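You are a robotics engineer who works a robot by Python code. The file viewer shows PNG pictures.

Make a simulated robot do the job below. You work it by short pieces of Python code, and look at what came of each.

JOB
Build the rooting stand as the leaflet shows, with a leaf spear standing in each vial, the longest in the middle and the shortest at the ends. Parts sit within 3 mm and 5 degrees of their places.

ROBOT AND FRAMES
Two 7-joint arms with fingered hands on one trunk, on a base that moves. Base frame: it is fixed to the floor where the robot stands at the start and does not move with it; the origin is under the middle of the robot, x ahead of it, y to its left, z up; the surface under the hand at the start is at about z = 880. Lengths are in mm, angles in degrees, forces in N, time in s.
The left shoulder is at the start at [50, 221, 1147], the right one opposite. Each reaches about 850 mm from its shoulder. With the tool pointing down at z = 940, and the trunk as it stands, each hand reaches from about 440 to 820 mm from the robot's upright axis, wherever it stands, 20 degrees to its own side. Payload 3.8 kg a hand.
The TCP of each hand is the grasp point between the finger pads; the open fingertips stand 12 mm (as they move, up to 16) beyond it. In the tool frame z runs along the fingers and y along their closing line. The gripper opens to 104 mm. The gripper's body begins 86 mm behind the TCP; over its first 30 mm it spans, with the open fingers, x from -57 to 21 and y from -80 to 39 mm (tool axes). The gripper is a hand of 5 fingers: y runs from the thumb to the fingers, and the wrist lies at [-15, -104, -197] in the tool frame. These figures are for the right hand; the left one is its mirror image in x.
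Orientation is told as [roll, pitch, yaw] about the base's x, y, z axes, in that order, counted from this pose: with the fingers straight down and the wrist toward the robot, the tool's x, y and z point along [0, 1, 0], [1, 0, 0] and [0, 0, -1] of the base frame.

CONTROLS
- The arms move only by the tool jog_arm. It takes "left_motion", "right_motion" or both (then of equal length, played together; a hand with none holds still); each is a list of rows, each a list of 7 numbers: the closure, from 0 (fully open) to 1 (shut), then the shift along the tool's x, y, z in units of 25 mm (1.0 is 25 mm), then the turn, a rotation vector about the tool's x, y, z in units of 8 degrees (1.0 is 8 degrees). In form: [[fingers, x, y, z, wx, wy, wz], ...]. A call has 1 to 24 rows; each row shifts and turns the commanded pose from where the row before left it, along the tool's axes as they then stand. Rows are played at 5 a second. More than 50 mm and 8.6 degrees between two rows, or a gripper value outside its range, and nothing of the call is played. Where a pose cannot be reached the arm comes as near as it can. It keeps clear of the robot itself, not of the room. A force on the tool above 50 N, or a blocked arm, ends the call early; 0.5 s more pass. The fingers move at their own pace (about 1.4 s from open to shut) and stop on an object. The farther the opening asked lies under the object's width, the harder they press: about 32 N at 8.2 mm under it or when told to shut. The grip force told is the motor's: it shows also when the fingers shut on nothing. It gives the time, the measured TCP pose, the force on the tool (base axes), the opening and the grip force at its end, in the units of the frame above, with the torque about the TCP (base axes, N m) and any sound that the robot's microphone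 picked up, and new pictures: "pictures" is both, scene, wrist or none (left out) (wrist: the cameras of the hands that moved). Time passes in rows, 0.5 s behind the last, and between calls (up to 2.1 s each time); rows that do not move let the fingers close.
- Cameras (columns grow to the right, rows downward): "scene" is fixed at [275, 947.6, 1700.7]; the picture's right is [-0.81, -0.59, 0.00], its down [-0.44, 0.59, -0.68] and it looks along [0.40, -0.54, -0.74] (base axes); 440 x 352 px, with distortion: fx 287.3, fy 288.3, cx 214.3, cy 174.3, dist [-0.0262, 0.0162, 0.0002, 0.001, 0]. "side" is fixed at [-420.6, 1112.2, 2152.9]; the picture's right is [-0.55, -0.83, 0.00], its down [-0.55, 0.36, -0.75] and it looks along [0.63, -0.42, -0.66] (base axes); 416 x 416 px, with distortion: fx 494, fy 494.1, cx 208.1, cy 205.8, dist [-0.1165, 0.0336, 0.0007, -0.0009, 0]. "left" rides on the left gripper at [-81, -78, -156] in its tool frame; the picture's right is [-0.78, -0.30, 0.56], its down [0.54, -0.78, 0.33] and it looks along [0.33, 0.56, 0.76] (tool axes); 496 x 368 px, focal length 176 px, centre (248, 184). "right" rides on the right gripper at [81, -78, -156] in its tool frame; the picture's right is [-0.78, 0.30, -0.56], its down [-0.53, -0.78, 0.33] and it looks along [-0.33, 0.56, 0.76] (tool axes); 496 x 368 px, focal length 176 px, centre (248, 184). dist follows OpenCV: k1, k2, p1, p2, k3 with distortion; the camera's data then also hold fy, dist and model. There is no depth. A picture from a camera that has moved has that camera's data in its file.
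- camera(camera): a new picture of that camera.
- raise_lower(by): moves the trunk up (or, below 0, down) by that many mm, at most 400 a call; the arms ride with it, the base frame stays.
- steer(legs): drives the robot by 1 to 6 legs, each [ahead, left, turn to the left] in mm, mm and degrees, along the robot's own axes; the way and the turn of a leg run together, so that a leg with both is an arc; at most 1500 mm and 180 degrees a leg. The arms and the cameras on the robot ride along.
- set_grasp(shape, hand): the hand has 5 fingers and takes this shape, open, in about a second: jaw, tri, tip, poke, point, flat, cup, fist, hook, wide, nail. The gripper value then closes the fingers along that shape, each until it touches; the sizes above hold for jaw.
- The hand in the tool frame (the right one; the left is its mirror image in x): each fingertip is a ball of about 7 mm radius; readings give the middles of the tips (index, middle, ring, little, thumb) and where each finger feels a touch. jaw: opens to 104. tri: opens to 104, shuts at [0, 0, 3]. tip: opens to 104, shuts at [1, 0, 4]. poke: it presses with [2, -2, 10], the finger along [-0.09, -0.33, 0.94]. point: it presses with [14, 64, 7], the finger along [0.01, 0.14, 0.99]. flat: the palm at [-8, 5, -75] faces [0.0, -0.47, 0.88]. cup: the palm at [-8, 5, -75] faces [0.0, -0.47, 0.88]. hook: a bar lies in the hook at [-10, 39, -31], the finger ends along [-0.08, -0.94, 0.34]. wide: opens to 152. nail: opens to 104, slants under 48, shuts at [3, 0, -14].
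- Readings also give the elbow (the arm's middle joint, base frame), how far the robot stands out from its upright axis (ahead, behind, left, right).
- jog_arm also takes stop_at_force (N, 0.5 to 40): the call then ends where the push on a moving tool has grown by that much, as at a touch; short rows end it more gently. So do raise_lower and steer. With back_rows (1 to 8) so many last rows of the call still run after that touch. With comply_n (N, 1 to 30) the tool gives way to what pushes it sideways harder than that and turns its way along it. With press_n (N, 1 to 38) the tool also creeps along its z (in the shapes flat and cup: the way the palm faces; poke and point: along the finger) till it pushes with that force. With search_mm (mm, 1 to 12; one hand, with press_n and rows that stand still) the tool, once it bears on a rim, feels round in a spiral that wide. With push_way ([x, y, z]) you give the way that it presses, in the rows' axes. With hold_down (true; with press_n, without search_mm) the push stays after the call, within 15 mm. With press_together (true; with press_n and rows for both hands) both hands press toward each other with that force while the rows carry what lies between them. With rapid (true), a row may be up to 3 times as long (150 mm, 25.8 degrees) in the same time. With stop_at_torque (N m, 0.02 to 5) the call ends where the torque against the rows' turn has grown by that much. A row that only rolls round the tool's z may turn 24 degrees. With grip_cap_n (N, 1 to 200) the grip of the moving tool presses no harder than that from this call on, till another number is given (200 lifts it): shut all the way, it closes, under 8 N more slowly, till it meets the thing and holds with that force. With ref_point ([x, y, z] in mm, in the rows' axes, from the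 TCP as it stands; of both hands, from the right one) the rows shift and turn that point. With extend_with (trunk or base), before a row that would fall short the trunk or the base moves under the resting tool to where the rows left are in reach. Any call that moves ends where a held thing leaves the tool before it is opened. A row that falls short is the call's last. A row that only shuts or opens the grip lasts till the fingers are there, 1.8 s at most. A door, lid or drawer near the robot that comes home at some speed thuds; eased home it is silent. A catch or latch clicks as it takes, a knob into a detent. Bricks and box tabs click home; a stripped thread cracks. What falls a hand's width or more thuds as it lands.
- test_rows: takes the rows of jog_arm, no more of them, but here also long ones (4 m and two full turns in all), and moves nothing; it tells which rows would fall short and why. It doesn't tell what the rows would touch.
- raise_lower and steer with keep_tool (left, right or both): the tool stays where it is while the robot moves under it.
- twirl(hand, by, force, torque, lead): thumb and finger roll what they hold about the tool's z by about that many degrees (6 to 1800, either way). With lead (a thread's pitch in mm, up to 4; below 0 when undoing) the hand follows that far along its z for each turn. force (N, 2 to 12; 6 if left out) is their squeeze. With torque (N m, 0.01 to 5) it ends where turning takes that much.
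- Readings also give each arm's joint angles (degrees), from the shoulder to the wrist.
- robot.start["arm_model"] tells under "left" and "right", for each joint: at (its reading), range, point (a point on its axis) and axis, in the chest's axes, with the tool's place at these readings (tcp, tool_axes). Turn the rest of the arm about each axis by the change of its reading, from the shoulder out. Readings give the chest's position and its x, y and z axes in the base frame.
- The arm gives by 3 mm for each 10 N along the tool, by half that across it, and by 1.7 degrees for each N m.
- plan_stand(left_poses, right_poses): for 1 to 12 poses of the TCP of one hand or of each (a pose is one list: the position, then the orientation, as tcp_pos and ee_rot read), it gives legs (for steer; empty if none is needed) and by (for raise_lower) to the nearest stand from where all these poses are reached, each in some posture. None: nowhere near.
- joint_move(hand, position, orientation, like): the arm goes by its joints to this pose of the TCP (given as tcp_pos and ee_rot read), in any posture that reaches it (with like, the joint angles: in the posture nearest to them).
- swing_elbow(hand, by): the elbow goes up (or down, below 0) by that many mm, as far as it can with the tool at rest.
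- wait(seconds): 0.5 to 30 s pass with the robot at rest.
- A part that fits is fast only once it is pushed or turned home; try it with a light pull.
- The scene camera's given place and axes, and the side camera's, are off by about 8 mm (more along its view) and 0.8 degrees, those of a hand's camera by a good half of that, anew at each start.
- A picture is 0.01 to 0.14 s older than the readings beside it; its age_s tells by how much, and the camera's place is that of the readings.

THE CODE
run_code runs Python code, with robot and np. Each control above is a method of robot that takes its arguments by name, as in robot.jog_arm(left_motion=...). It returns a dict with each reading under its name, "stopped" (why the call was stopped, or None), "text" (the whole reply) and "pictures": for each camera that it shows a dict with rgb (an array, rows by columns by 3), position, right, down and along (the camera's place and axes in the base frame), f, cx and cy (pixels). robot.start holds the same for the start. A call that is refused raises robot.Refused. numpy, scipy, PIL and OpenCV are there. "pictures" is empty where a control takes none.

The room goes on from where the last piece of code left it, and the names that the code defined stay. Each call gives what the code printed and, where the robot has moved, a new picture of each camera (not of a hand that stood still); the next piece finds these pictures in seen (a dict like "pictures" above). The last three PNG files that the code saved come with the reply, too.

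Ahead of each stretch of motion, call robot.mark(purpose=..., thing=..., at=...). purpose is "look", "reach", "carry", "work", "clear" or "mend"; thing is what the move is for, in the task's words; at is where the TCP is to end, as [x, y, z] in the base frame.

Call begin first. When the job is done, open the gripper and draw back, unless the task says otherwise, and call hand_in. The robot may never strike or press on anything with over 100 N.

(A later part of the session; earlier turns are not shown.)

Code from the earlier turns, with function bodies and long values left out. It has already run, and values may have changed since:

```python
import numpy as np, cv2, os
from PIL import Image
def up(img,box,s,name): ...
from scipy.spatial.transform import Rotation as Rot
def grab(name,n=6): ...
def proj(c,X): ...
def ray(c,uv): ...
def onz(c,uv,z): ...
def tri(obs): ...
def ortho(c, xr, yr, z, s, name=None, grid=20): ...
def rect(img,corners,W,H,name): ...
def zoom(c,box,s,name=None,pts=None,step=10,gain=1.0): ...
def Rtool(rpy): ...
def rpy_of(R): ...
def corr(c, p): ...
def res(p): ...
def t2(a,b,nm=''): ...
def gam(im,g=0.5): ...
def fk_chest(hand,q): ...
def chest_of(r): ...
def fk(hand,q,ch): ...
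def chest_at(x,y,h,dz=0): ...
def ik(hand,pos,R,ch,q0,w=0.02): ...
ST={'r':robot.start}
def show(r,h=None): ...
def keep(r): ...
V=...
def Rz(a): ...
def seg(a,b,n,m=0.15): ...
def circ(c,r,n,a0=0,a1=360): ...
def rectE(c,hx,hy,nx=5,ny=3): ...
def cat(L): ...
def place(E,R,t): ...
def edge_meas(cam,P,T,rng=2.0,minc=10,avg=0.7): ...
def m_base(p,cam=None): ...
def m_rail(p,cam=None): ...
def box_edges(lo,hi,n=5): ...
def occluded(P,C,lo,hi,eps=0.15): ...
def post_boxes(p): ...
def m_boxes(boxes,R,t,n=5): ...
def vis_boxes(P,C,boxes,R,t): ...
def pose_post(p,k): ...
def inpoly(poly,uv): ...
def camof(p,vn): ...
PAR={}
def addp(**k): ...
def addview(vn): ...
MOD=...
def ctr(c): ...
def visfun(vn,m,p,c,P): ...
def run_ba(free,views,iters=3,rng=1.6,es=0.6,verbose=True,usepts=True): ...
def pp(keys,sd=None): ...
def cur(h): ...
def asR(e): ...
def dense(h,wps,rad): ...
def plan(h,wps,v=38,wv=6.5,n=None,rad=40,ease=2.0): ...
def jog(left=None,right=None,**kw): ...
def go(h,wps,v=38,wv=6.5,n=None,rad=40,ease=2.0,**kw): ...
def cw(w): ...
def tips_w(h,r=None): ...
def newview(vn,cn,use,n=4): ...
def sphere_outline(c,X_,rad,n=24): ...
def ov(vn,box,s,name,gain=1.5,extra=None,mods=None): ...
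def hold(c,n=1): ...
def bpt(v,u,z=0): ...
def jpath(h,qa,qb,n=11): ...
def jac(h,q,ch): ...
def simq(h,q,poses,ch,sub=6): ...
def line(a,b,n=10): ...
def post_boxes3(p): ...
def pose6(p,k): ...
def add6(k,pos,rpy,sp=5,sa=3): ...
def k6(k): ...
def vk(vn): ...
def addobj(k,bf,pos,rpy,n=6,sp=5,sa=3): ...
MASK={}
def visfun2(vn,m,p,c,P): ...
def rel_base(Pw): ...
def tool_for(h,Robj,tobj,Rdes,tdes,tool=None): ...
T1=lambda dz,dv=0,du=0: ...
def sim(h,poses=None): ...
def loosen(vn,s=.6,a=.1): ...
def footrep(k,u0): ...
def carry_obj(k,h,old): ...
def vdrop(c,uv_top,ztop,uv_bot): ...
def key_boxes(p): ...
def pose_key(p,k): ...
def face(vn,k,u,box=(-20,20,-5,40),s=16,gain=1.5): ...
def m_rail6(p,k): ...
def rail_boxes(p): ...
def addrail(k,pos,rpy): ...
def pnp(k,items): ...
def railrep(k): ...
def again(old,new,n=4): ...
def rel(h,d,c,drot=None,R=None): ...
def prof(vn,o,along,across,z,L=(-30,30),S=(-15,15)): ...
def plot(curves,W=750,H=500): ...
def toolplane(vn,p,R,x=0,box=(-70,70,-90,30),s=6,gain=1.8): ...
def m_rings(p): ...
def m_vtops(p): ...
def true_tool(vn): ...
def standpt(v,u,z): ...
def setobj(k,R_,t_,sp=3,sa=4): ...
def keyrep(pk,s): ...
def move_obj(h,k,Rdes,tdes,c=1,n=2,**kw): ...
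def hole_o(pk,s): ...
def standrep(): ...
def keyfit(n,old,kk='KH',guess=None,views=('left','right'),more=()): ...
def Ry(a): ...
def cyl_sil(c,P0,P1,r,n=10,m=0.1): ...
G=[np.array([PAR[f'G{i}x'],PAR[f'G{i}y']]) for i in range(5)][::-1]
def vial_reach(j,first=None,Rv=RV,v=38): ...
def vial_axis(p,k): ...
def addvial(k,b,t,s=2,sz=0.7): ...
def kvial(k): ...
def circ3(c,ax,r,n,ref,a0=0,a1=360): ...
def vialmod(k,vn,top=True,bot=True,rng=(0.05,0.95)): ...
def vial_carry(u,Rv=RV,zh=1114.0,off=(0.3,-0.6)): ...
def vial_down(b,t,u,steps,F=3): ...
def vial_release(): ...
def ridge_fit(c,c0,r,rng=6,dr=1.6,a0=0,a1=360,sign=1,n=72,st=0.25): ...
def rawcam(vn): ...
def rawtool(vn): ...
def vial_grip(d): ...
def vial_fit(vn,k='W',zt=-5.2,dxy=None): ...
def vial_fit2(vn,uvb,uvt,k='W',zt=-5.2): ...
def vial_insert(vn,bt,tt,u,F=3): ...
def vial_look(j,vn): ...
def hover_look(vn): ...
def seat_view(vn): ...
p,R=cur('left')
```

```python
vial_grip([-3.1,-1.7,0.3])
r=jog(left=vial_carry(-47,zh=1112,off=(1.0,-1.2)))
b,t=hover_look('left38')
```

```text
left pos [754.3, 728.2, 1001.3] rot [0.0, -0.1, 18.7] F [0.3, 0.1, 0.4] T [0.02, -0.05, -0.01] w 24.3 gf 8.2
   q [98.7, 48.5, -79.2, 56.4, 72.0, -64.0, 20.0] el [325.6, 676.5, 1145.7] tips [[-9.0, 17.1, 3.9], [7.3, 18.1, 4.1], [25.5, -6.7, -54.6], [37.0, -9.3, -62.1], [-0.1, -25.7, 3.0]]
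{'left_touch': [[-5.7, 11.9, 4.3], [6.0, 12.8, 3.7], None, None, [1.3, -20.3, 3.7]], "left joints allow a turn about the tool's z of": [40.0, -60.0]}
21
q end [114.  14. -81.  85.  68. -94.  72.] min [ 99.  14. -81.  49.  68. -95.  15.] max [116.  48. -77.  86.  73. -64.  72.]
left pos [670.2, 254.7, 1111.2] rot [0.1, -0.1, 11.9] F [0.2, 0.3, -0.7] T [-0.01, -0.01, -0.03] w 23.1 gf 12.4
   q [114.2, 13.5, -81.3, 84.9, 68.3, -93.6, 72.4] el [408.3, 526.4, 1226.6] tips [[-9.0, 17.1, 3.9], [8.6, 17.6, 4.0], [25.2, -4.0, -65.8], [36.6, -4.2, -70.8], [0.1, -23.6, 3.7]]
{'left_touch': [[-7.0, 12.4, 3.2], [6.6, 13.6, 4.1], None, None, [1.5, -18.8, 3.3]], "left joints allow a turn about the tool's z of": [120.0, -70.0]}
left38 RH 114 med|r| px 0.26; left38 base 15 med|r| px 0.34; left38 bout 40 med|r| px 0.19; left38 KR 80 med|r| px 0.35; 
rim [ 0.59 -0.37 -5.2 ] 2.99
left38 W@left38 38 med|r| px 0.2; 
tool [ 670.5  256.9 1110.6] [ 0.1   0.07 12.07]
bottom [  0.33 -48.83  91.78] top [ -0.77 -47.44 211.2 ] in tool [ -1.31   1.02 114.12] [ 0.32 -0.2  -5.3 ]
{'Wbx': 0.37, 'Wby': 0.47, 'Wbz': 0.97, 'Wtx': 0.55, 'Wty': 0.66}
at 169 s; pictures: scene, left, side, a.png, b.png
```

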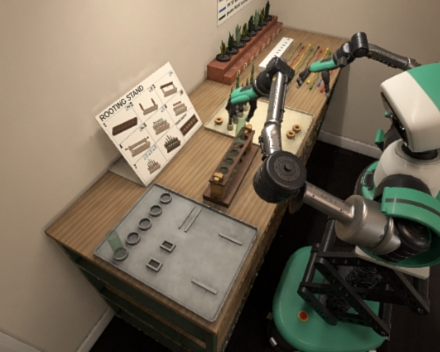

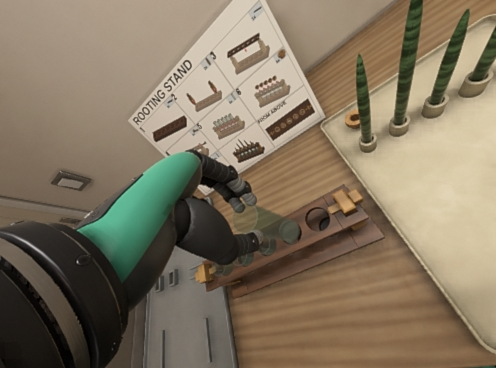

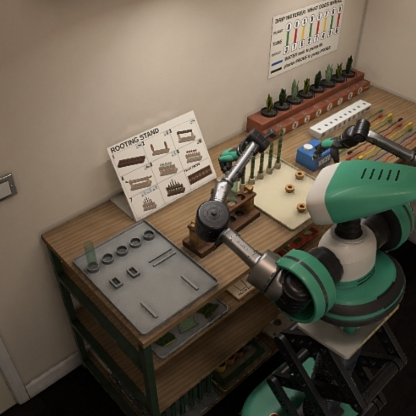

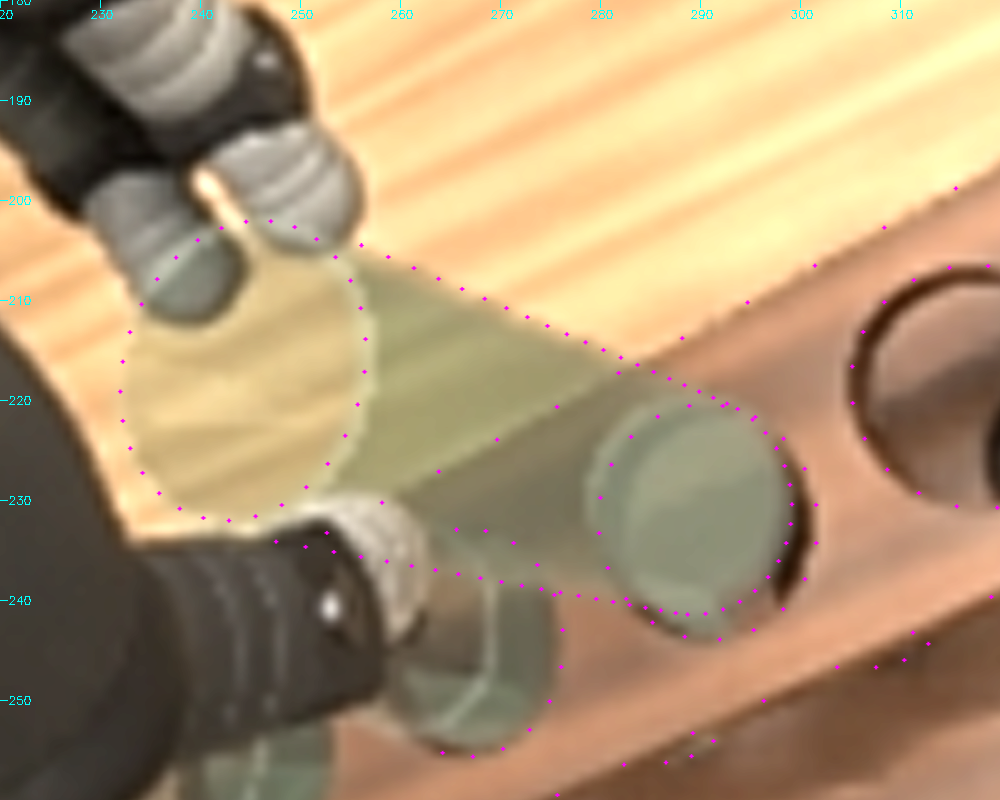

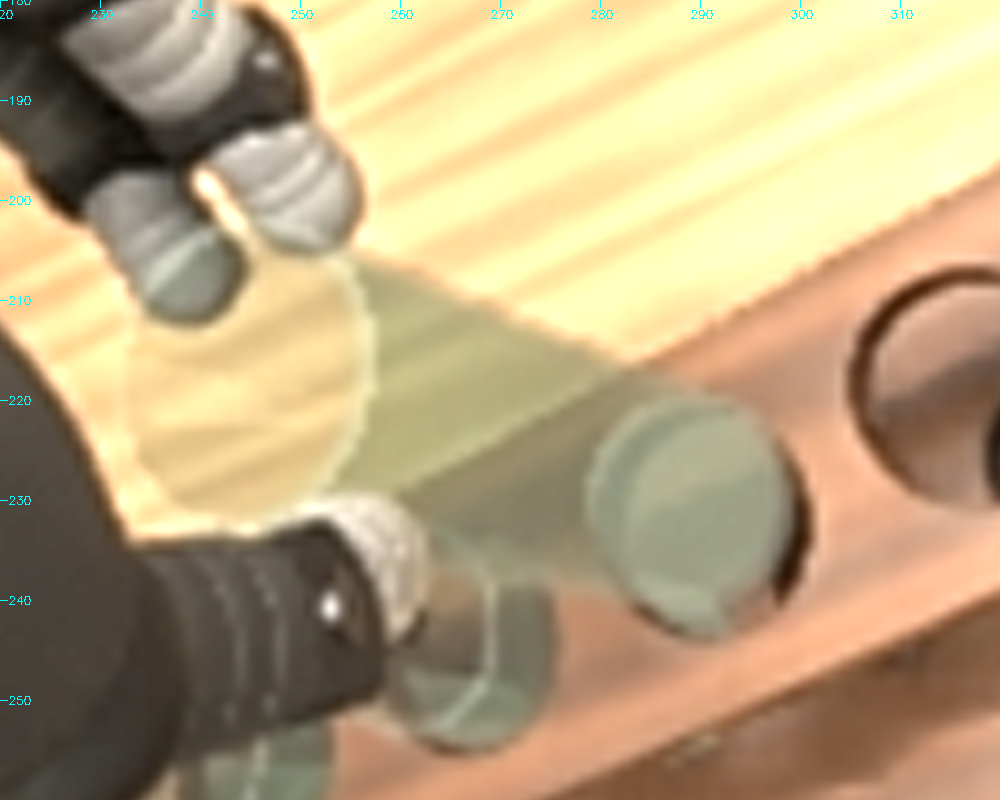

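```python
r=vial_insert('left38',(-1.5,0.8,113.5),(0.0,-0.8,-5.9),-47)
seat_view('left39')
```

```text
shift [0.97 0.94 0.  ] turn [ 0.45  0.82 -0.  ] bottom z 997.1
left pos [674.6, 257.0, 1001.5] rot [0.4, 0.7, 11.9] F [-0.3, 0.3, 1.4] T [-0.04, 0.03, -0.01] w 22.9 gf 11.8
   q [104.4, 15.9, -87.7, 90.8, 60.2, -86.8, 78.7] el [416.7, 540.9, 1176.7] tips [[-8.7, 15.9, 3.6], [9.5, 16.9, 3.2], [25.2, -4.0, -65.8], [36.6, -4.2, -70.8], [0.1, -23.6, 3.7]]
STOPPED stopped in row 20 (left hand): the force on the tool changed by as much as was asked; the commanded pose now lies on the row's line, as far along as the tool got
{'left_touch': [[-7.2, 12.7, 3.8], [5.6, 13.5, 3.8], None, None, [-0.3, -18.1, 2.4]], "left joints allow a turn about the tool's z of": [130.0, -80.0], 'stopped in row 20 (left hand)': "the force on the tool changed by as much as was asked; the commanded pose now lies on the row's line, as far along as the tool got"}
foot z 887.4
left39 RH 101 med|r| px 0.2; left39 base 15 med|r| px 0.25; left39 bout 36 med|r| px 0.09; left39 KR 37 med|r| px 0.48; left39 P1s 50 med|r| px 0.33;
at 175 s; pictures: scene, left, side
```

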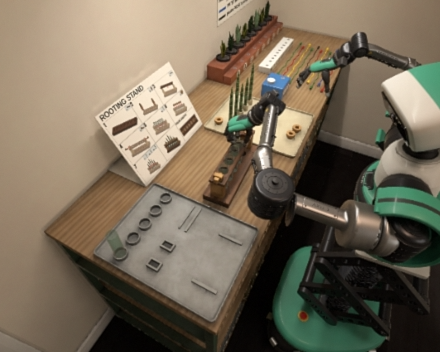

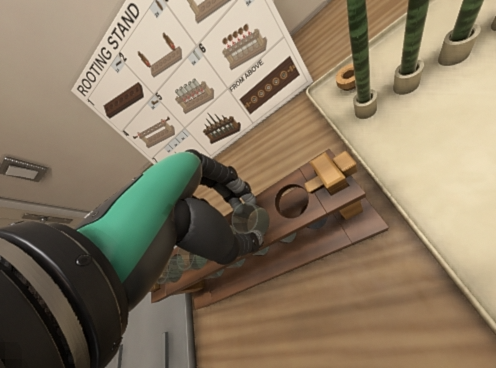

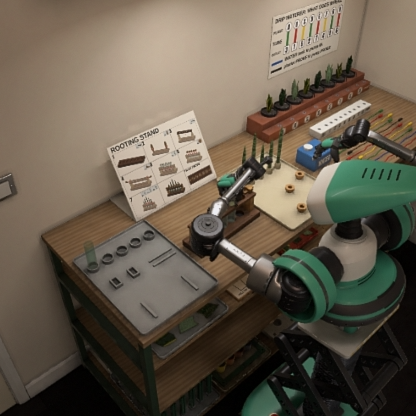

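```python
G[4]=np.array(G[4])+[0.4,-1.9]
r=vial_release()
p,R=cur('left')
r=vial_reach(4,first=p+[0,0,50],Rv=Rtool([0,0,24]))
tt=vial_look(4,'left40')
```

```text
left pos [674.6, 257.2, 1001.1] rot [0.4, 0.7, 11.9] F [-0.3, -0.9, -0.1] T [0.02, -0.02, 0.01] w 56.4 gf 0.1
   q [104.4, 15.9, -87.8, 90.9, 60.1, -86.8, 78.7] el [416.7, 540.9, 1176.7] tips [[-9.0, 33.5, 3.8], [9.6, 35.2, 4.1], [24.8, -5.7, -57.2], [36.3, -7.9, -61.5], [-0.5, -36.3, 4.0]]
{'left_mean force': [-0.01, -0.01, 0.39], 'right_mean force': [-0.16, 0.0, 0.06], "left joints allow a turn about the tool's z of": [130.0, -80.0]}
19
q end [100.  47. -81.  45.  75. -62.  15.] min [100.  16. -88.  43.  61. -90.  13.] max [108.  52. -81.  94.  75. -62.  78.]
left pos [746.3, 788.6, 1004.2] rot [0.1, -0.4, 23.8] F [0.1, -0.3, -0.2] T [-0.01, -0.02, 0.01] w 56.4 gf 0.0
   q [99.1, 46.7, -79.3, 44.7, 73.2, -62.1, 14.6] el [330.1, 670.8, 1157.5] tips [[-9.3, 34.9, 4.0], [9.6, 35.2, 4.1], [25.4, -6.9, -56.3], [36.3, -7.9, -61.5], [-0.5, -36.3, 4.0]]
{"left joints allow a turn about the tool's z of": [20.0, -50.0]}
tool [ 746.4  788.9 1004.2] rim [ 743.1  789.7 1005. ] 0.73 in tool [ 2.01 -2.62 -0.81]
at 181 s; pictures: scene, left, side, a.png
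```

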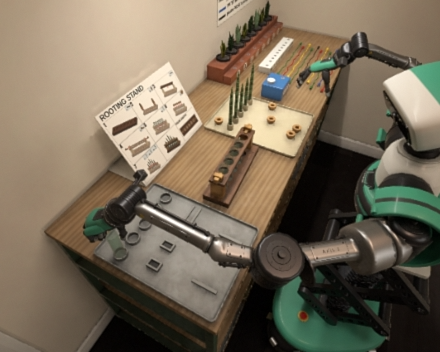

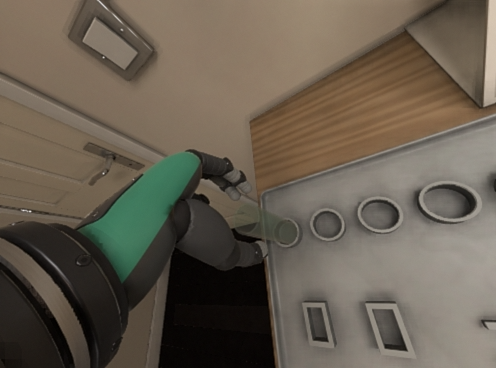

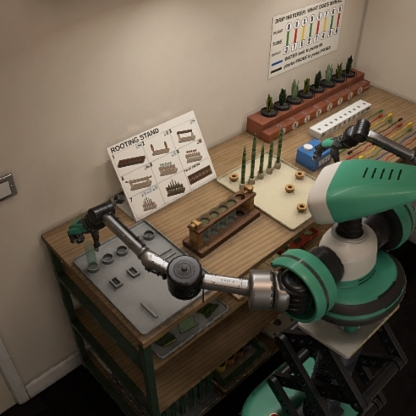

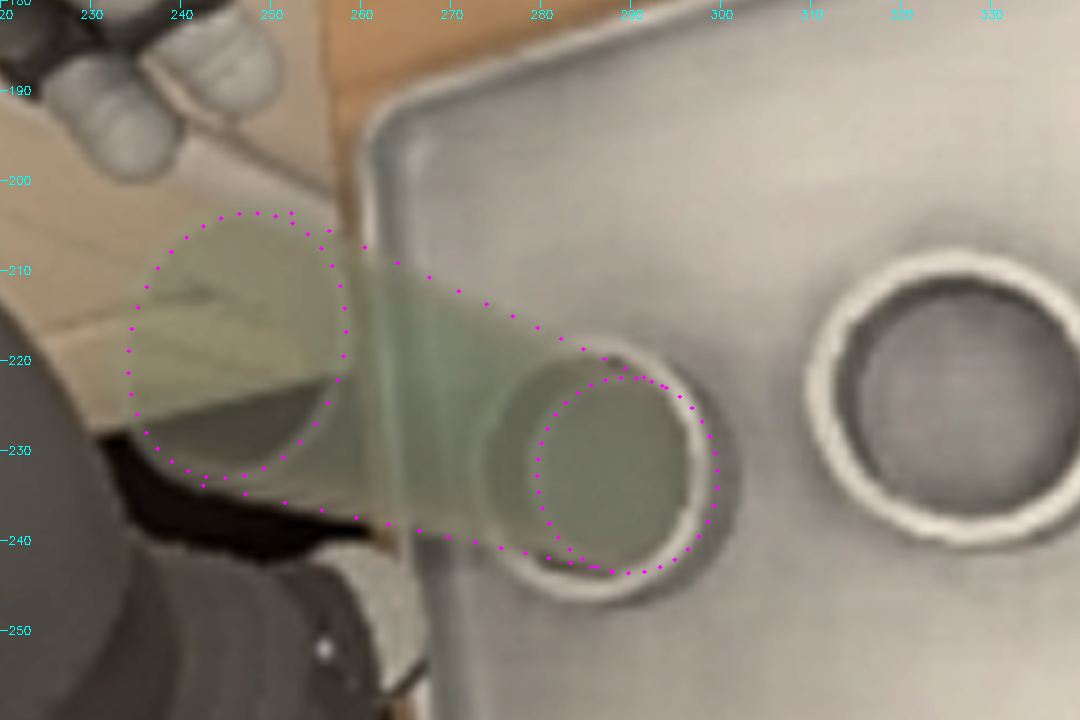

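```python
vial_grip([1.0,-2.2,4.0])
rows=vial_carry(-94,zh=1114,off=(0.6,-1.0))
r=jog(left=rows)
b,t=hover_look('left41')
```

```text
left pos [743.6, 789.0, 999.5] rot [0.2, -0.4, 23.8] F [-0.3, 1.0, -0.4] T [0.02, 0.01, -0.01] w 25.0 gf 9.5
   q [98.5, 47.8, -79.3, 46.4, 73.0, -61.8, 15.4] el [326.5, 668.7, 1156.1] tips [[-9.1, 18.7, 4.0], [9.5, 18.2, 3.7], [25.4, -7.4, -61.3], [36.0, -7.8, -66.2], [0.3, -23.2, 3.2]]
{'left_touch': [[-7.2, 16.2, 4.2], [6.7, 14.2, 4.0], None, None, [-0.1, -15.9, 3.8]], "left joints allow a turn about the tool's z of": [20.0, -50.0]}
24
q end [114.   5. -82.  75.  68. -92.  72.] min [ 99.   4. -82.  38.  68. -94.  10.] max [116.  48. -78.  84.  73. -62.  72.]
left pos [683.3, 210.4, 1114.8] rot [-0.2, 0.3, 11.6] F [0.0, -0.1, 0.1] T [0.0, -0.02, -0.01] w 25.0 gf 12.0
   q [114.8, 4.7, -82.4, 75.3, 68.5, -92.0, 72.1] el [417.0, 480.4, 1233.8] tips [[-9.6, 18.3, 4.6], [9.5, 18.2, 3.7], [25.0, -3.7, -65.1], [36.4, -4.2, -71.0], [0.1, -22.1, 3.0]]
{'left_touch': [[-7.0, 14.4, 4.5], [7.1, 14.6, 4.3], None, None, [-0.5, -17.2, 3.1]], "left joints allow a turn about the tool's z of": [110.0, -50.0]}
left41 RH 115 med|r| px 0.24; left41 base 10 med|r| px 0.59; left41 bout 43 med|r| px 0.06; left41 KR 67 med|r| px 0.62; 
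rim [ 1.55 -2.27 -5.2 ] 1.99
left41 W@left41 40 med|r| px 0.2; 
tool [ 683.9  210.2 1115.2] [-0.33  0.23 11.64]
bottom [  0.64 -97.51  96.29] top [  1.13 -94.83 215.71] in tool [ -0.73  -2.14 114.22] [ 1.27 -2.13 -5.21]
{'Wbx': 0.34, 'Wby': 0.46, 'Wbz': 0.97, 'Wtx': 0.51, 'Wty': 0.65}
at 189 s; pictures: scene, left, side, a.png, b.png
```

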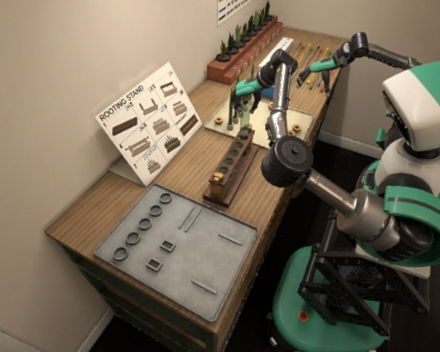

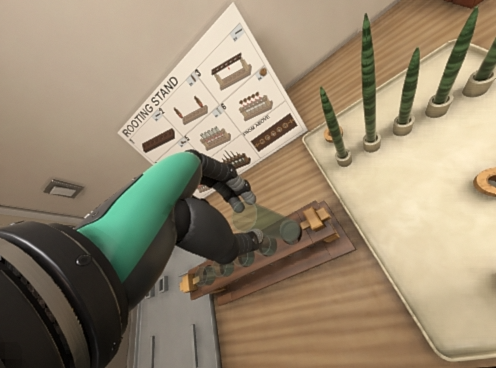

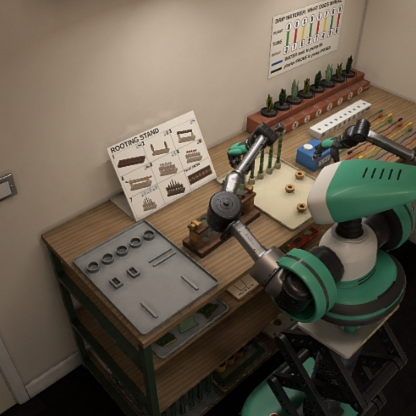

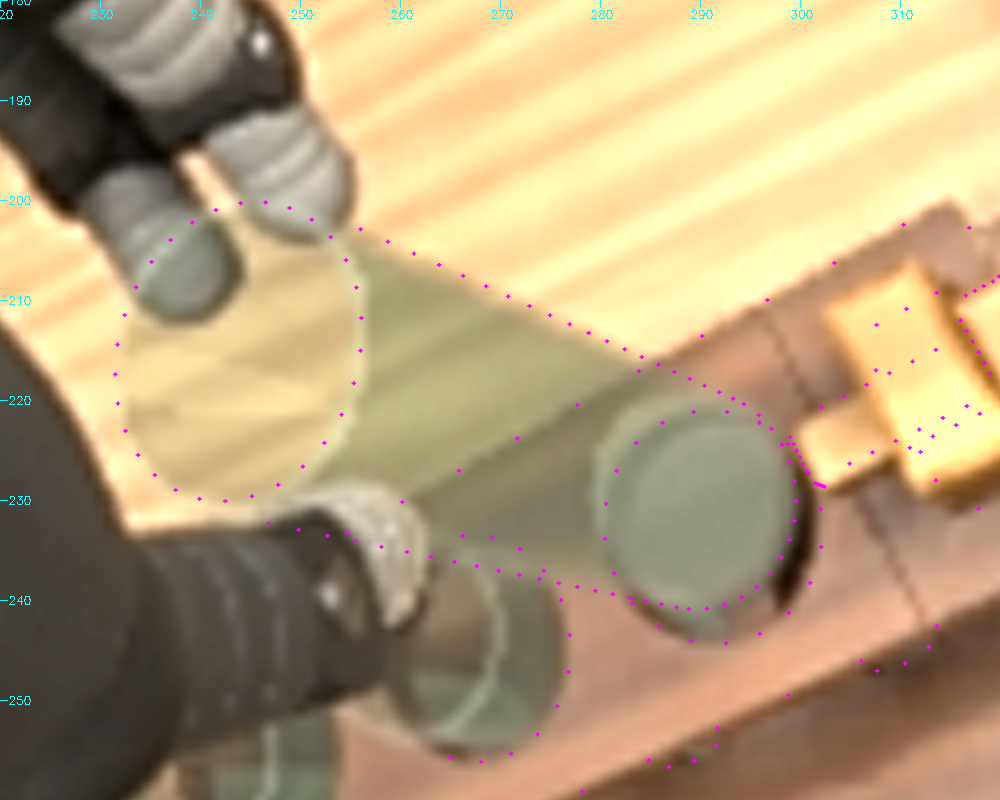

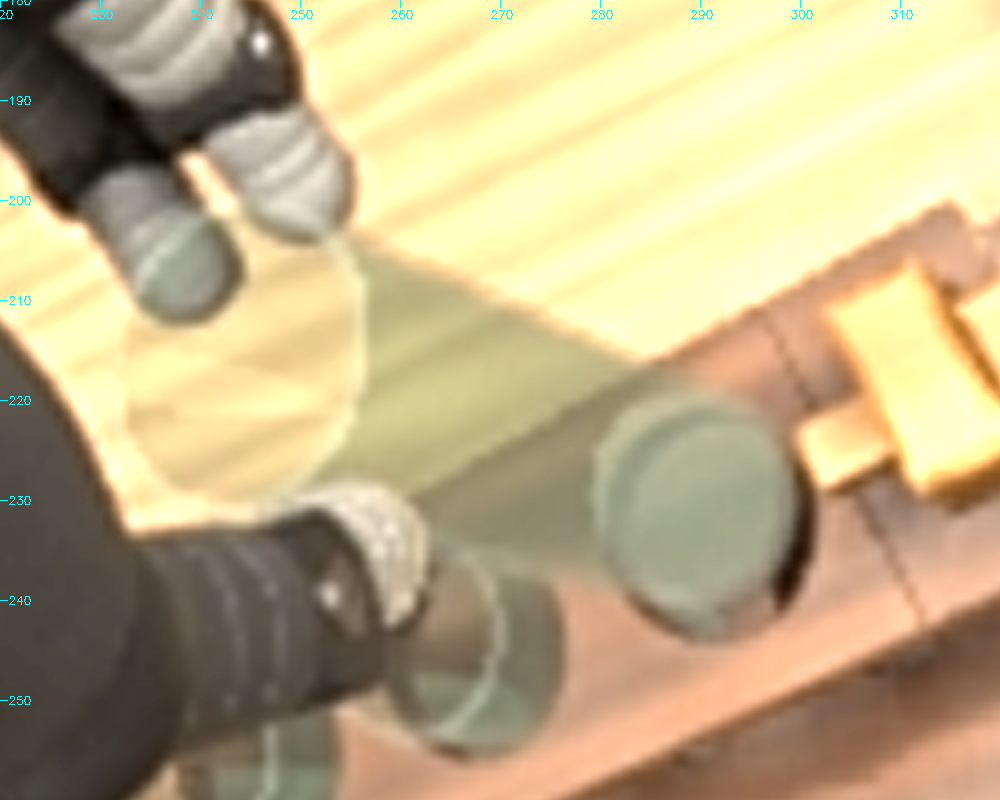

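```python
for vn in ['left29','left30','left31','left32','left33','left34','left35','left36','left37','left38','left39','left40','left41']:
    cn,c,_=V[vn]; r=c['r']; p=np.array(r['left_tcp_pos']); R=Rtool(r['left_ee_rot'])
    print(vn,np.round(R.T@(np.array(c['position'])-p),1),np.round(R.T@np.array(c['along']),3),np.round(R.T@np.array(c['right']),3))
r=robot.camera(camera='left'); print(r.keys()); print(r.get('left_tcp_pos'),r.get('left_ee_rot'),ST['r']['left_tcp_pos'],ST['r']['left_ee_rot'])
```

```text
left29 [ -81.9  -78.5 -155.2] [0.34 0.56 0.76] [-0.78 -0.29  0.56]
left30 [ -81.4  -75.4 -155.5] [0.33 0.56 0.76] [-0.78 -0.3   0.56]
left31 [ -82.   -77.9 -156. ] [0.33 0.55 0.76] [-0.78 -0.3   0.56]
left32 [ -79.   -76.6 -155.5] [0.33 0.56 0.76] [-0.78 -0.3   0.56]
left33 [ -82.5  -74.7 -156.4] [0.33 0.56 0.76] [-0.78 -0.3   0.56]
left34 [ -81.9  -76.3 -156.6] [0.33 0.56 0.76] [-0.78 -0.3   0.56]
left35 [ -81.   -76.5 -155.8] [0.33 0.56 0.76] [-0.78 -0.3   0.56]
left36 [ -81.5  -76.7 -154.8] [0.33 0.56 0.76] [-0.78 -0.3   0.56]
left37 [ -81.7  -77.4 -155. ] [0.34 0.56 0.76] [-0.78 -0.29  0.56]
left38 [ -81.4  -74.8 -155.5] [0.33 0.56 0.76] [-0.78 -0.29  0.56]
left39 [ -81.5  -77.9 -155.7] [0.33 0.56 0.76] [-0.78 -0.29  0.56]
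left40 [ -80.5  -76.9 -155.4] [0.34 0.56 0.76] [-0.78 -0.29  0.56]
left41 [ -79.7  -78.6 -154.1] [0.33 0.56 0.76] [-0.78 -0.29  0.56]
dict_keys(['stopped', 'text', 'taken', 'pictures'])
None None [683.3, 210.4, 1114.8] [-0.2, 0.3, 11.6]
at 189 s; pictures: none, as the robot has not moved
```

```python
CT={}
for h in('left','right'):
    A=[];B=[];seen_=set()
    for vn,(cn,c,st) in V.items():
        if cn!=h or 'r' not in c: continue
        key=tuple(c['r'][h+'_tcp_pos'])
        if key in seen_: continue
        seen_.add(key)
        p=np.array(c['r'][h+'_tcp_pos']); R=Rtool(c['r'][h+'_ee_rot'])
        a=R.T@(np.array(c['position'])-p)
        if np.linalg.norm(np.abs(a)-[81,78,156])>8: continue
        A.append(a); B.append(R.T@np.stack([c[k] for k in('right','down','along')],1))
    A=np.array(A); B=np.array(B); U_,_,Vt=np.linalg.svd(B.mean(0)); CT[h]=(A.mean(0),U_@Vt)
    print(h,len(A),A.mean(0).round(2),A.std(0).round(2),np.round(np.degrees(Rot.from_matrix(np.einsum('ij,njk->nik',CT[h][1].T,B)).as_rotvec()).std(0),2))
for vn in ['left28','left30','left31','left33','left35','left36','left38','left39','left41']: print(vn,np.round([PAR[k] for k in vk(vn)],2))
print([round(PAR[f'left{i}'],2) for i in range(6)],[round(PAR[f'right{i}'],2) for i in range(6)],PAR['ox'],PAR['oy'],PAR['oyaw'])
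```

```text
left 40 [ -81.28  -77.14 -155.71] [0.96 0.9  0.76] [0.07 0.08 0.06]
right 16 [  80.8   -76.68 -154.82] [0.78 0.48 0.46] [0.07 0.05 0.06]
left28 [-0.16 -0.08 -0.27  0.   -0.09  0.06]
left30 [ 0.39  0.07  1.   -0.2  -0.11 -0.14]
left31 [ 0.43 -0.93 -0.28  0.01 -0.25  0.01]
left33 [ 0.9  -0.35  1.16 -0.24 -0.13  0.02]
left35 [ 0.22 -0.44  1.45 -0.24 -0.06 -0.1 ]
left36 [ 0.15 -0.58  0.63 -0.09 -0.07  0.07]
left38 [-1.36  0.04  1.5  -0.22  0.03 -0.06]
left39 [-0.25  0.85  0.08  0.37 -0.19 -0.15]
left41 [-0.12 -0.47 -0.32  0.07  0.05 -0.12]
[np.float64(2.8), np.float64(1.84), np.float64(0.76), np.float64(-0.06), np.float64(-0.1), np.float64(-0.04)] [np.float64(2.37), np.float64(0.47), np.float64(-3.45), np.float64(0.01), np.float64(-0.32), np.float64(-0.08)] 0.15116554403768825 0.20173339841929214 0.010053782521087965
at 189 s; pictures: none, as the robot has not moved
```

```python
def camtool(h):
    a,B=CT[h]; c=corr({'position':a,'right':B[:,0],'down':B[:,1],'along':B[:,2]},np.array([PAR[f'{h}{i}'] for i in range(6)]))
    return c['position'],np.stack([c[k] for k in('right','down','along')],1)
def true_tool(vn):
    cn=V[vn][0]; c1=camof(PAR,vn); a,B=camtool(cn); M1=np.stack([c1[k] for k in('right','down','along')],1); R=M1@B.T
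    return c1['position']-R@a,R
for vn in ['left30','left35','left38','left41']:
    m,b,t=vial_fit(vn)
ov('left41',(220,180,320,260),10,'a.png',gain=1.8,extra=np.vstack([MOD[m](PAR)[0],circ(t,15.5,30)[0]]))
```

```text
rim [ 3.37 -0.22 -5.19] 1.68
left30 W@left30 43 med|r| px 0.19; 
tool [ 643.4  395.2 1112.4] [ 0.2  -0.18 11.49]
bottom [-0.67 93.48 93.31] top [  1.19  95.24 212.73] in tool [ -0.1  -1.6 114.4] [ 2.07  0.63 -5.01]
{'Wbx': 0.33, 'Wby': 0.43, 'Wbz': 0.97, 'Wtx': 0.52, 'Wty': 0.66}
rim [ 1.22 -1.88 -5.2 ] 2.69
left35 W@left35 43 med|r| px 0.17; 
tool [ 662.7  303.9 1111.7] [-0.09 -0.11 11.77]
bottom [-1.2   2.18 93.04] top [ -0.62   0.82 212.46] in tool [  2.46  -2.62 113.98] [ 0.9  -1.82 -5.43]
{'Wbx': 0.35, 'Wby': 0.5, 'Wbz': 0.97, 'Wtx': 0.53, 'Wty': 0.63}
rim [ 0.87 -2.61 -5.2 ] 2.92
left38 W@left38 39 med|r| px 0.21; 
tool [ 672.9  257.3 1110.4] [ 0.08  0.02 12.12]
bottom [  0.36 -48.76  91.55] top [ -0.53 -47.29 210.96] in tool [ -1.06  -1.42 114.13] [ 0.58 -2.35 -5.28]
{'Wbx': 0.38, 'Wby': 0.47, 'Wbz': 0.97, 'Wtx': 0.55, 'Wty': 0.66}
rim [ 0.48 -0.3  -5.2 ] 1.59
left41 W@left41 40 med|r| px 0.22; 
tool [ 682.5  211.6 1113.8] [-0.3   0.1  11.62]
bottom [  1.   -97.17  94.85] top [  1.9  -94.26 214.26] in tool [ -2.05  -0.93 114.27] [ 0.24 -0.24 -5.17]
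{'Wbx': 0.35, 'Wby': 0.46, 'Wbz': 0.97, 'Wtx': 0.5, 'Wty': 0.65}
at 189 s; pictures: a.png
```

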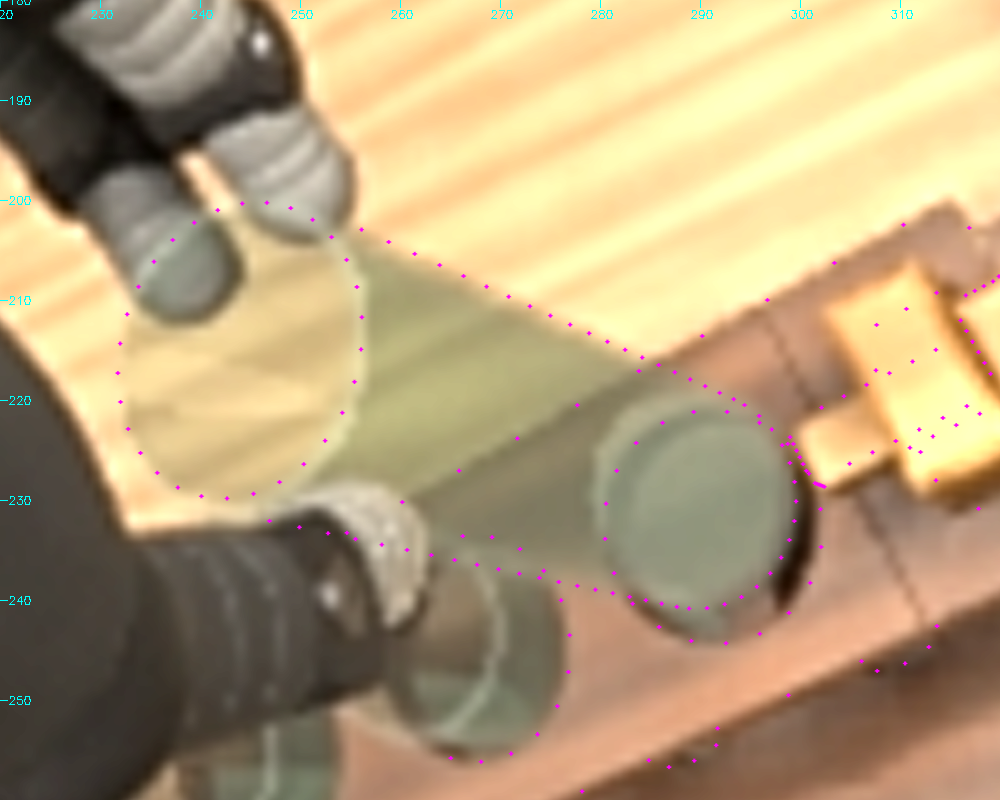

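```python
r=vial_insert('left41',(-2.05,-0.9,114.3),(0.2,-0.6,-5.2),-94)
seat_view('left42')
```

```text
shift [-1.7  -0.02  0.02] turn [ 1.4   0.03 -0.  ] bottom z 999.5
left pos [681.2, 210.1, 1000.6] rot [1.4, 0.0, 11.6] F [0.0, -0.6, 0.8] T [-0.01, -0.05, 0.03] w 25.0 gf 12.1
   q [106.6, 6.8, -90.2, 83.1, 61.3, -86.4, 80.0] el [427.4, 495.5, 1186.0] tips [[-9.2, 17.6, 2.9], [9.5, 18.2, 3.7], [25.0, -3.7, -65.1], [36.4, -4.2, -71.0], [0.1, -22.1, 3.0]]
STOPPED stopped in row 20 (left hand): the force on the tool changed by as much as was asked; the commanded pose now lies on the row's line, as far along as the tool got
{'left_touch': [[-7.0, 13.5, 4.2], [7.7, 14.8, 4.1], None, None, [0.2, -17.3, 3.8]], "left joints allow a turn about the tool's z of": [120.0, -60.0], 'stopped in row 20 (left hand)': "the force on the tool changed by as much as was asked; the commanded pose now lies on the row's line, as far along as the tool got"}
foot z 885.3
left42 RH 72 med|r| px 0.3; left42 base 20 med|r| px 0.29; left42 bout 42 med|r| px 0.22; left42 KR 68 med|r| px 0.31; left42 P1s 57 med|r| px 0.28;
at 196 s; pictures: scene, left, side
```

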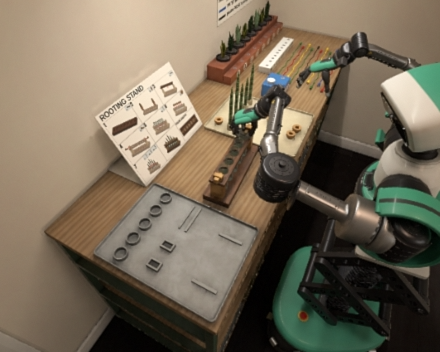

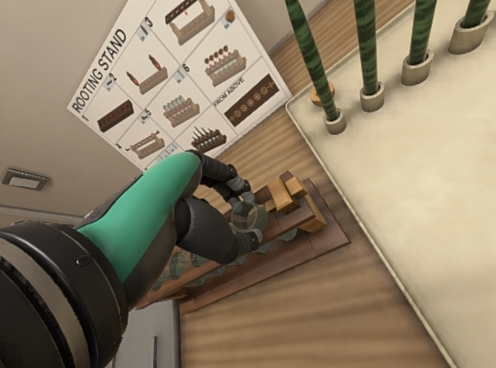

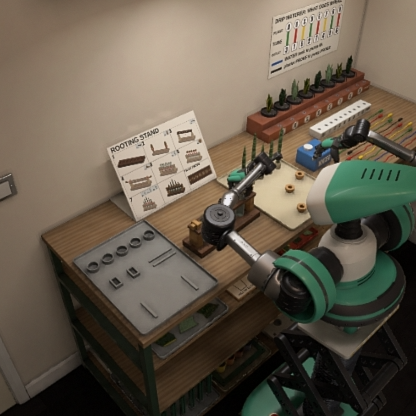

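```python
newview('right42','right',['RH','P1s','base','KR','bout'],12); loosen('right42',1,.15); run_ba(vk('right42'),['right42'],iters=3)
c=camof(PAR,'right42')
zoom(c,(140,150,270,245),8,'a.png',gain=1.0)
def crop(vn,P,half,s,gain=1.3,pts=None):
    c=camof(PAR,vn); u=proj(c,np.array(P,float))[0]; b=(int(u[0]-half),int(u[1]-half),int(u[0]+half),int(u[1]+half))
    return zoom(c,b,s,None,gain=gain,pts=None if pts is None else proj(c,pts))
ims=[crop(vn,[877.8,92,900],25,7) for vn in ['left30','left31','left33','left35','left36','left38']]
Image.fromarray(np.vstack([np.hstack(ims[:3]),np.hstack(ims[3:])])).save('b.png')
zoom(V['left36'][1],(150,0,340,140),5.5,'c.png')
```

```text
right42 RH 41 med|r| px 0.41; right42 P1s 58 med|r| px 0.19; right42 base 38 med|r| px 0.27; right42 KR 65 med|r| px 0.22; right42 bout 23 med|r| px 0.08; 
Traceback (most recent call last):
  File "code117", line 9, in <module>
    Image.fromarray(np.vstack([np.hstack(ims[:3]),np.hstack(ims[3:])])).save('b.png')
                               ~~~~~~~~~^^^^^^^^^
ValueError: all the input array dimensions except for the concatenation axis must match exactly, but along dimension 0, the array at index 0 has size 350 and the array at index 1 has size 343
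at 196 s; pictures: a.png
```

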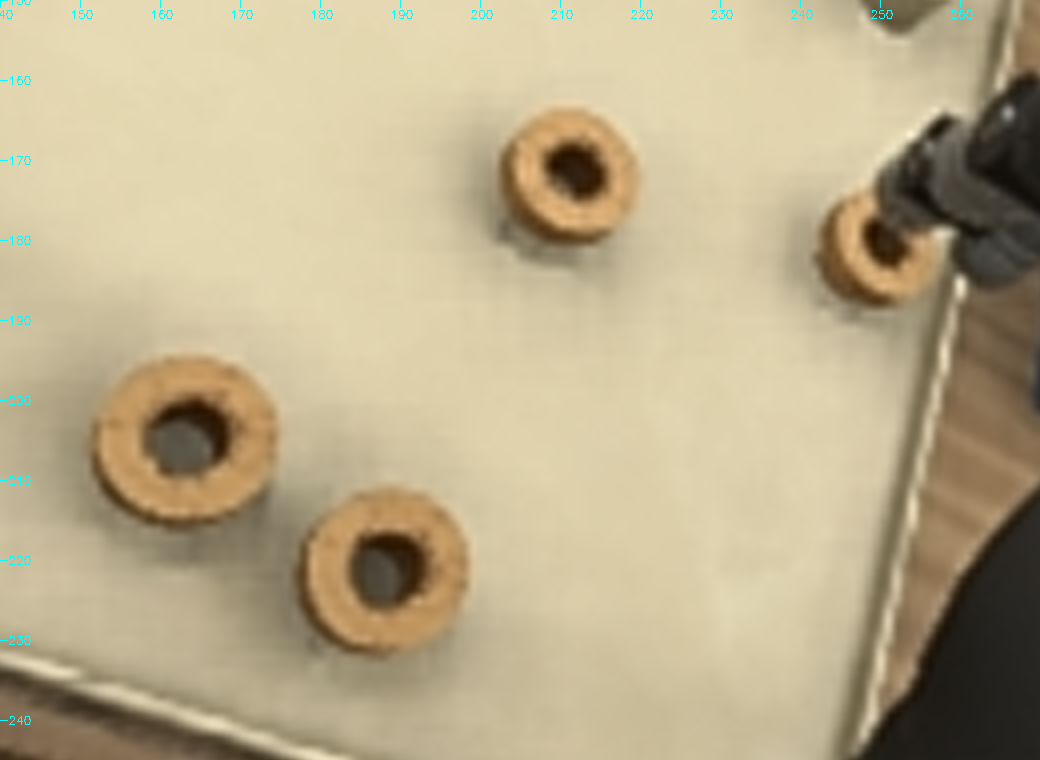

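```python
def crop(vn,P,half,s,gain=1.3,pts=None):
    c=camof(PAR,vn); u=np.round(proj(c,np.array(P,float))[0]).astype(int); b=(u[0]-half,u[1]-half,u[0]+half,u[1]+half)
    return zoom(c,b,s,None,gain=gain,pts=None if pts is None else proj(c,pts))
def sheet(ims,name,nc=3):
    while len(ims)%nc: ims.append(ims[0]*0)
    Image.fromarray(np.vstack([np.hstack(ims[i:i+nc]) for i in range(0,len(ims),nc)])).save(name)
sheet([crop(vn,[877.8,92,900],25,7) for vn in ['left30','left31','left33','left35','left36','left38']],'b.png')
zoom(V['left36'][1],(150,0,340,140),5.5,'c.png',gain=1.2)
print([ (vn,np.round(proj(camof(PAR,vn),np.array([574.5,-12.8,905]))[0])) for vn in V if vn.startswith('right') or vn.startswith('left4')])
```

```text
[('right0', array([200., 238.])), ('right1', array([274., 355.])), ('right2', array([163., 206.])), ('left4', array([529., 314.])), ('right4', array([162., 205.])), ('right5', array([163., 205.])), ('right6', array([163., 205.])), ('right10', array([163., 205.])), ('right13', array([163., 205.])), ('right14', array([163., 205.])), ('right15', array([163., 205.])), ('right19', array([163., 205.])), ('right20', array([163., 205.])), ('right21', array([163., 205.])), ('right22', array([162., 205.])), ('right23', array([163., 205.])), ('right24', array([163., 205.])), ('right28', array([163., 205.])), ('right31', array([163., 205.])), ('right33', array([163., 205.])), ('left40', array([-290.,  119.])), ('left41', array([527., 287.])), ('left42', array([662., 305.])), ('right42', array([163., 205.]))]
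at 196 s; pictures: b.png, c.png
```

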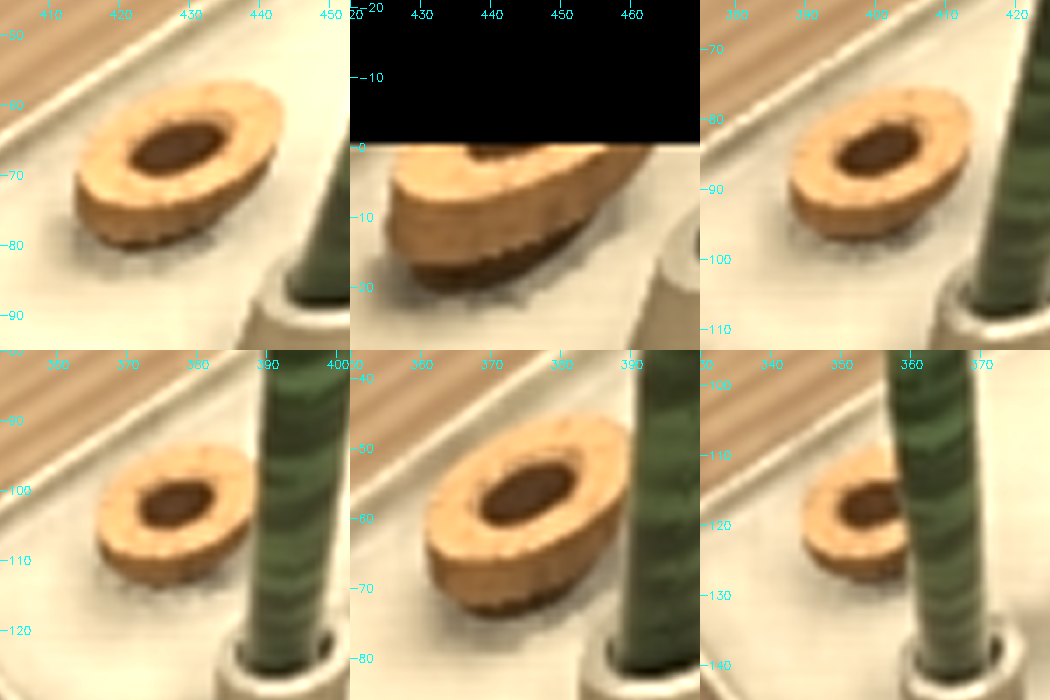

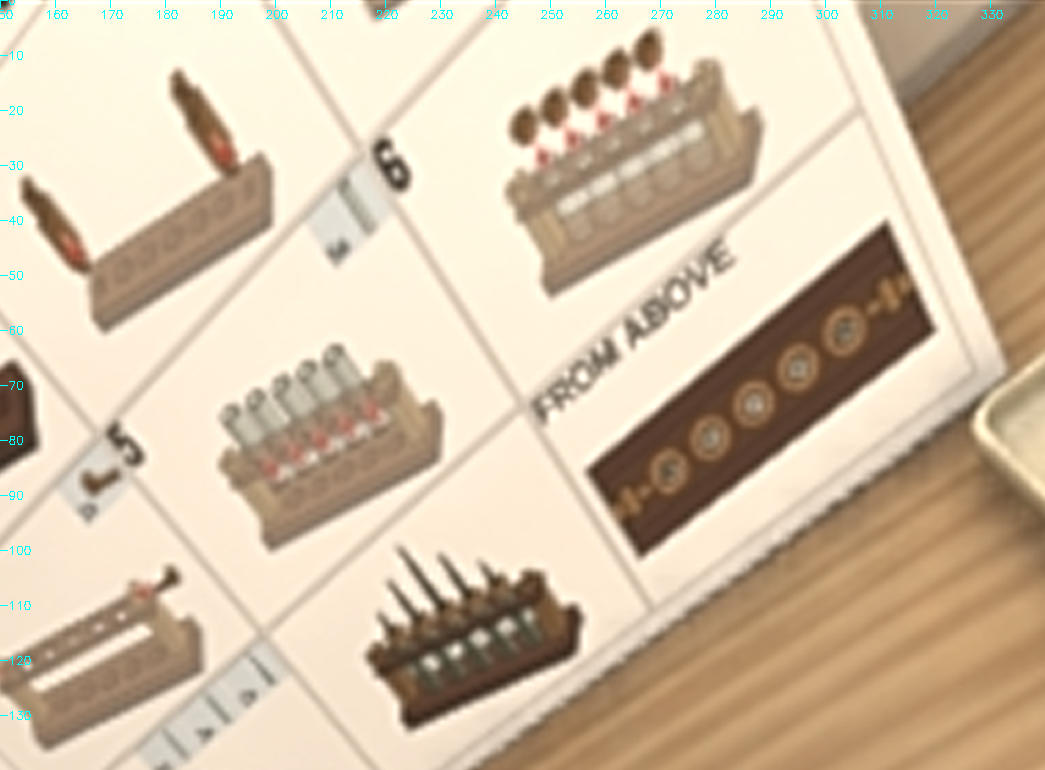

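```python
addp(cr=(18.5,3),ch=(7.5,2),cf=(9,3),cpr=(14,2),cz=(905,5),cz0=(885.3,0.7))
CK={1:(574.5,-12.8),2:(571.4,-66),3:(692.5,-55),4:(737,-148.5),5:(877.8,92)}
for k,(x,y) in CK.items(): addp(**{f'C{k}x':(x,6),f'C{k}y':(y,6)})
# first guess for C5 by triangulating the hole centre
obs=[(camof(PAR,'left30'),(428,66.2)),(camof(PAR,'left33'),(400.5,84.3)),(camof(PAR,'left35'),(377,102)),(camof(PAR,'left36'),(375.3,56.7))]
print(tri(obs))
c=camof(PAR,'right42'); zoom(c,(175,70,225,110),18,'a.png')
for vn in ['right0','right1']:
    print(vn, [np.round(proj(camof(PAR,vn),np.r_[CK[k],905])[0]) for k in CK])
zoom(camof(PAR,'right0'),(150,120,350,280),5,'b.png')
zoom(camof(PAR,'right1'),(200,200,400,368),5,'c.png')
```

```text
(array([883.14,  89.94, 903.23]), [array([0.1, 0. ]), array([-0.1,  0. ]), array([ 0.2, -0.1]), array([-0.3,  0.1])])
right0 [array([200., 238.]), array([219., 249.]), array([233., 205.]), array([262., 207.]), array([215., 130.])]
right1 [array([274., 355.]), array([289., 365.]), array([298., 307.]), array([322., 306.]), array([282., 222.])]
at 196 s; pictures: a.png, b.png, c.png
```

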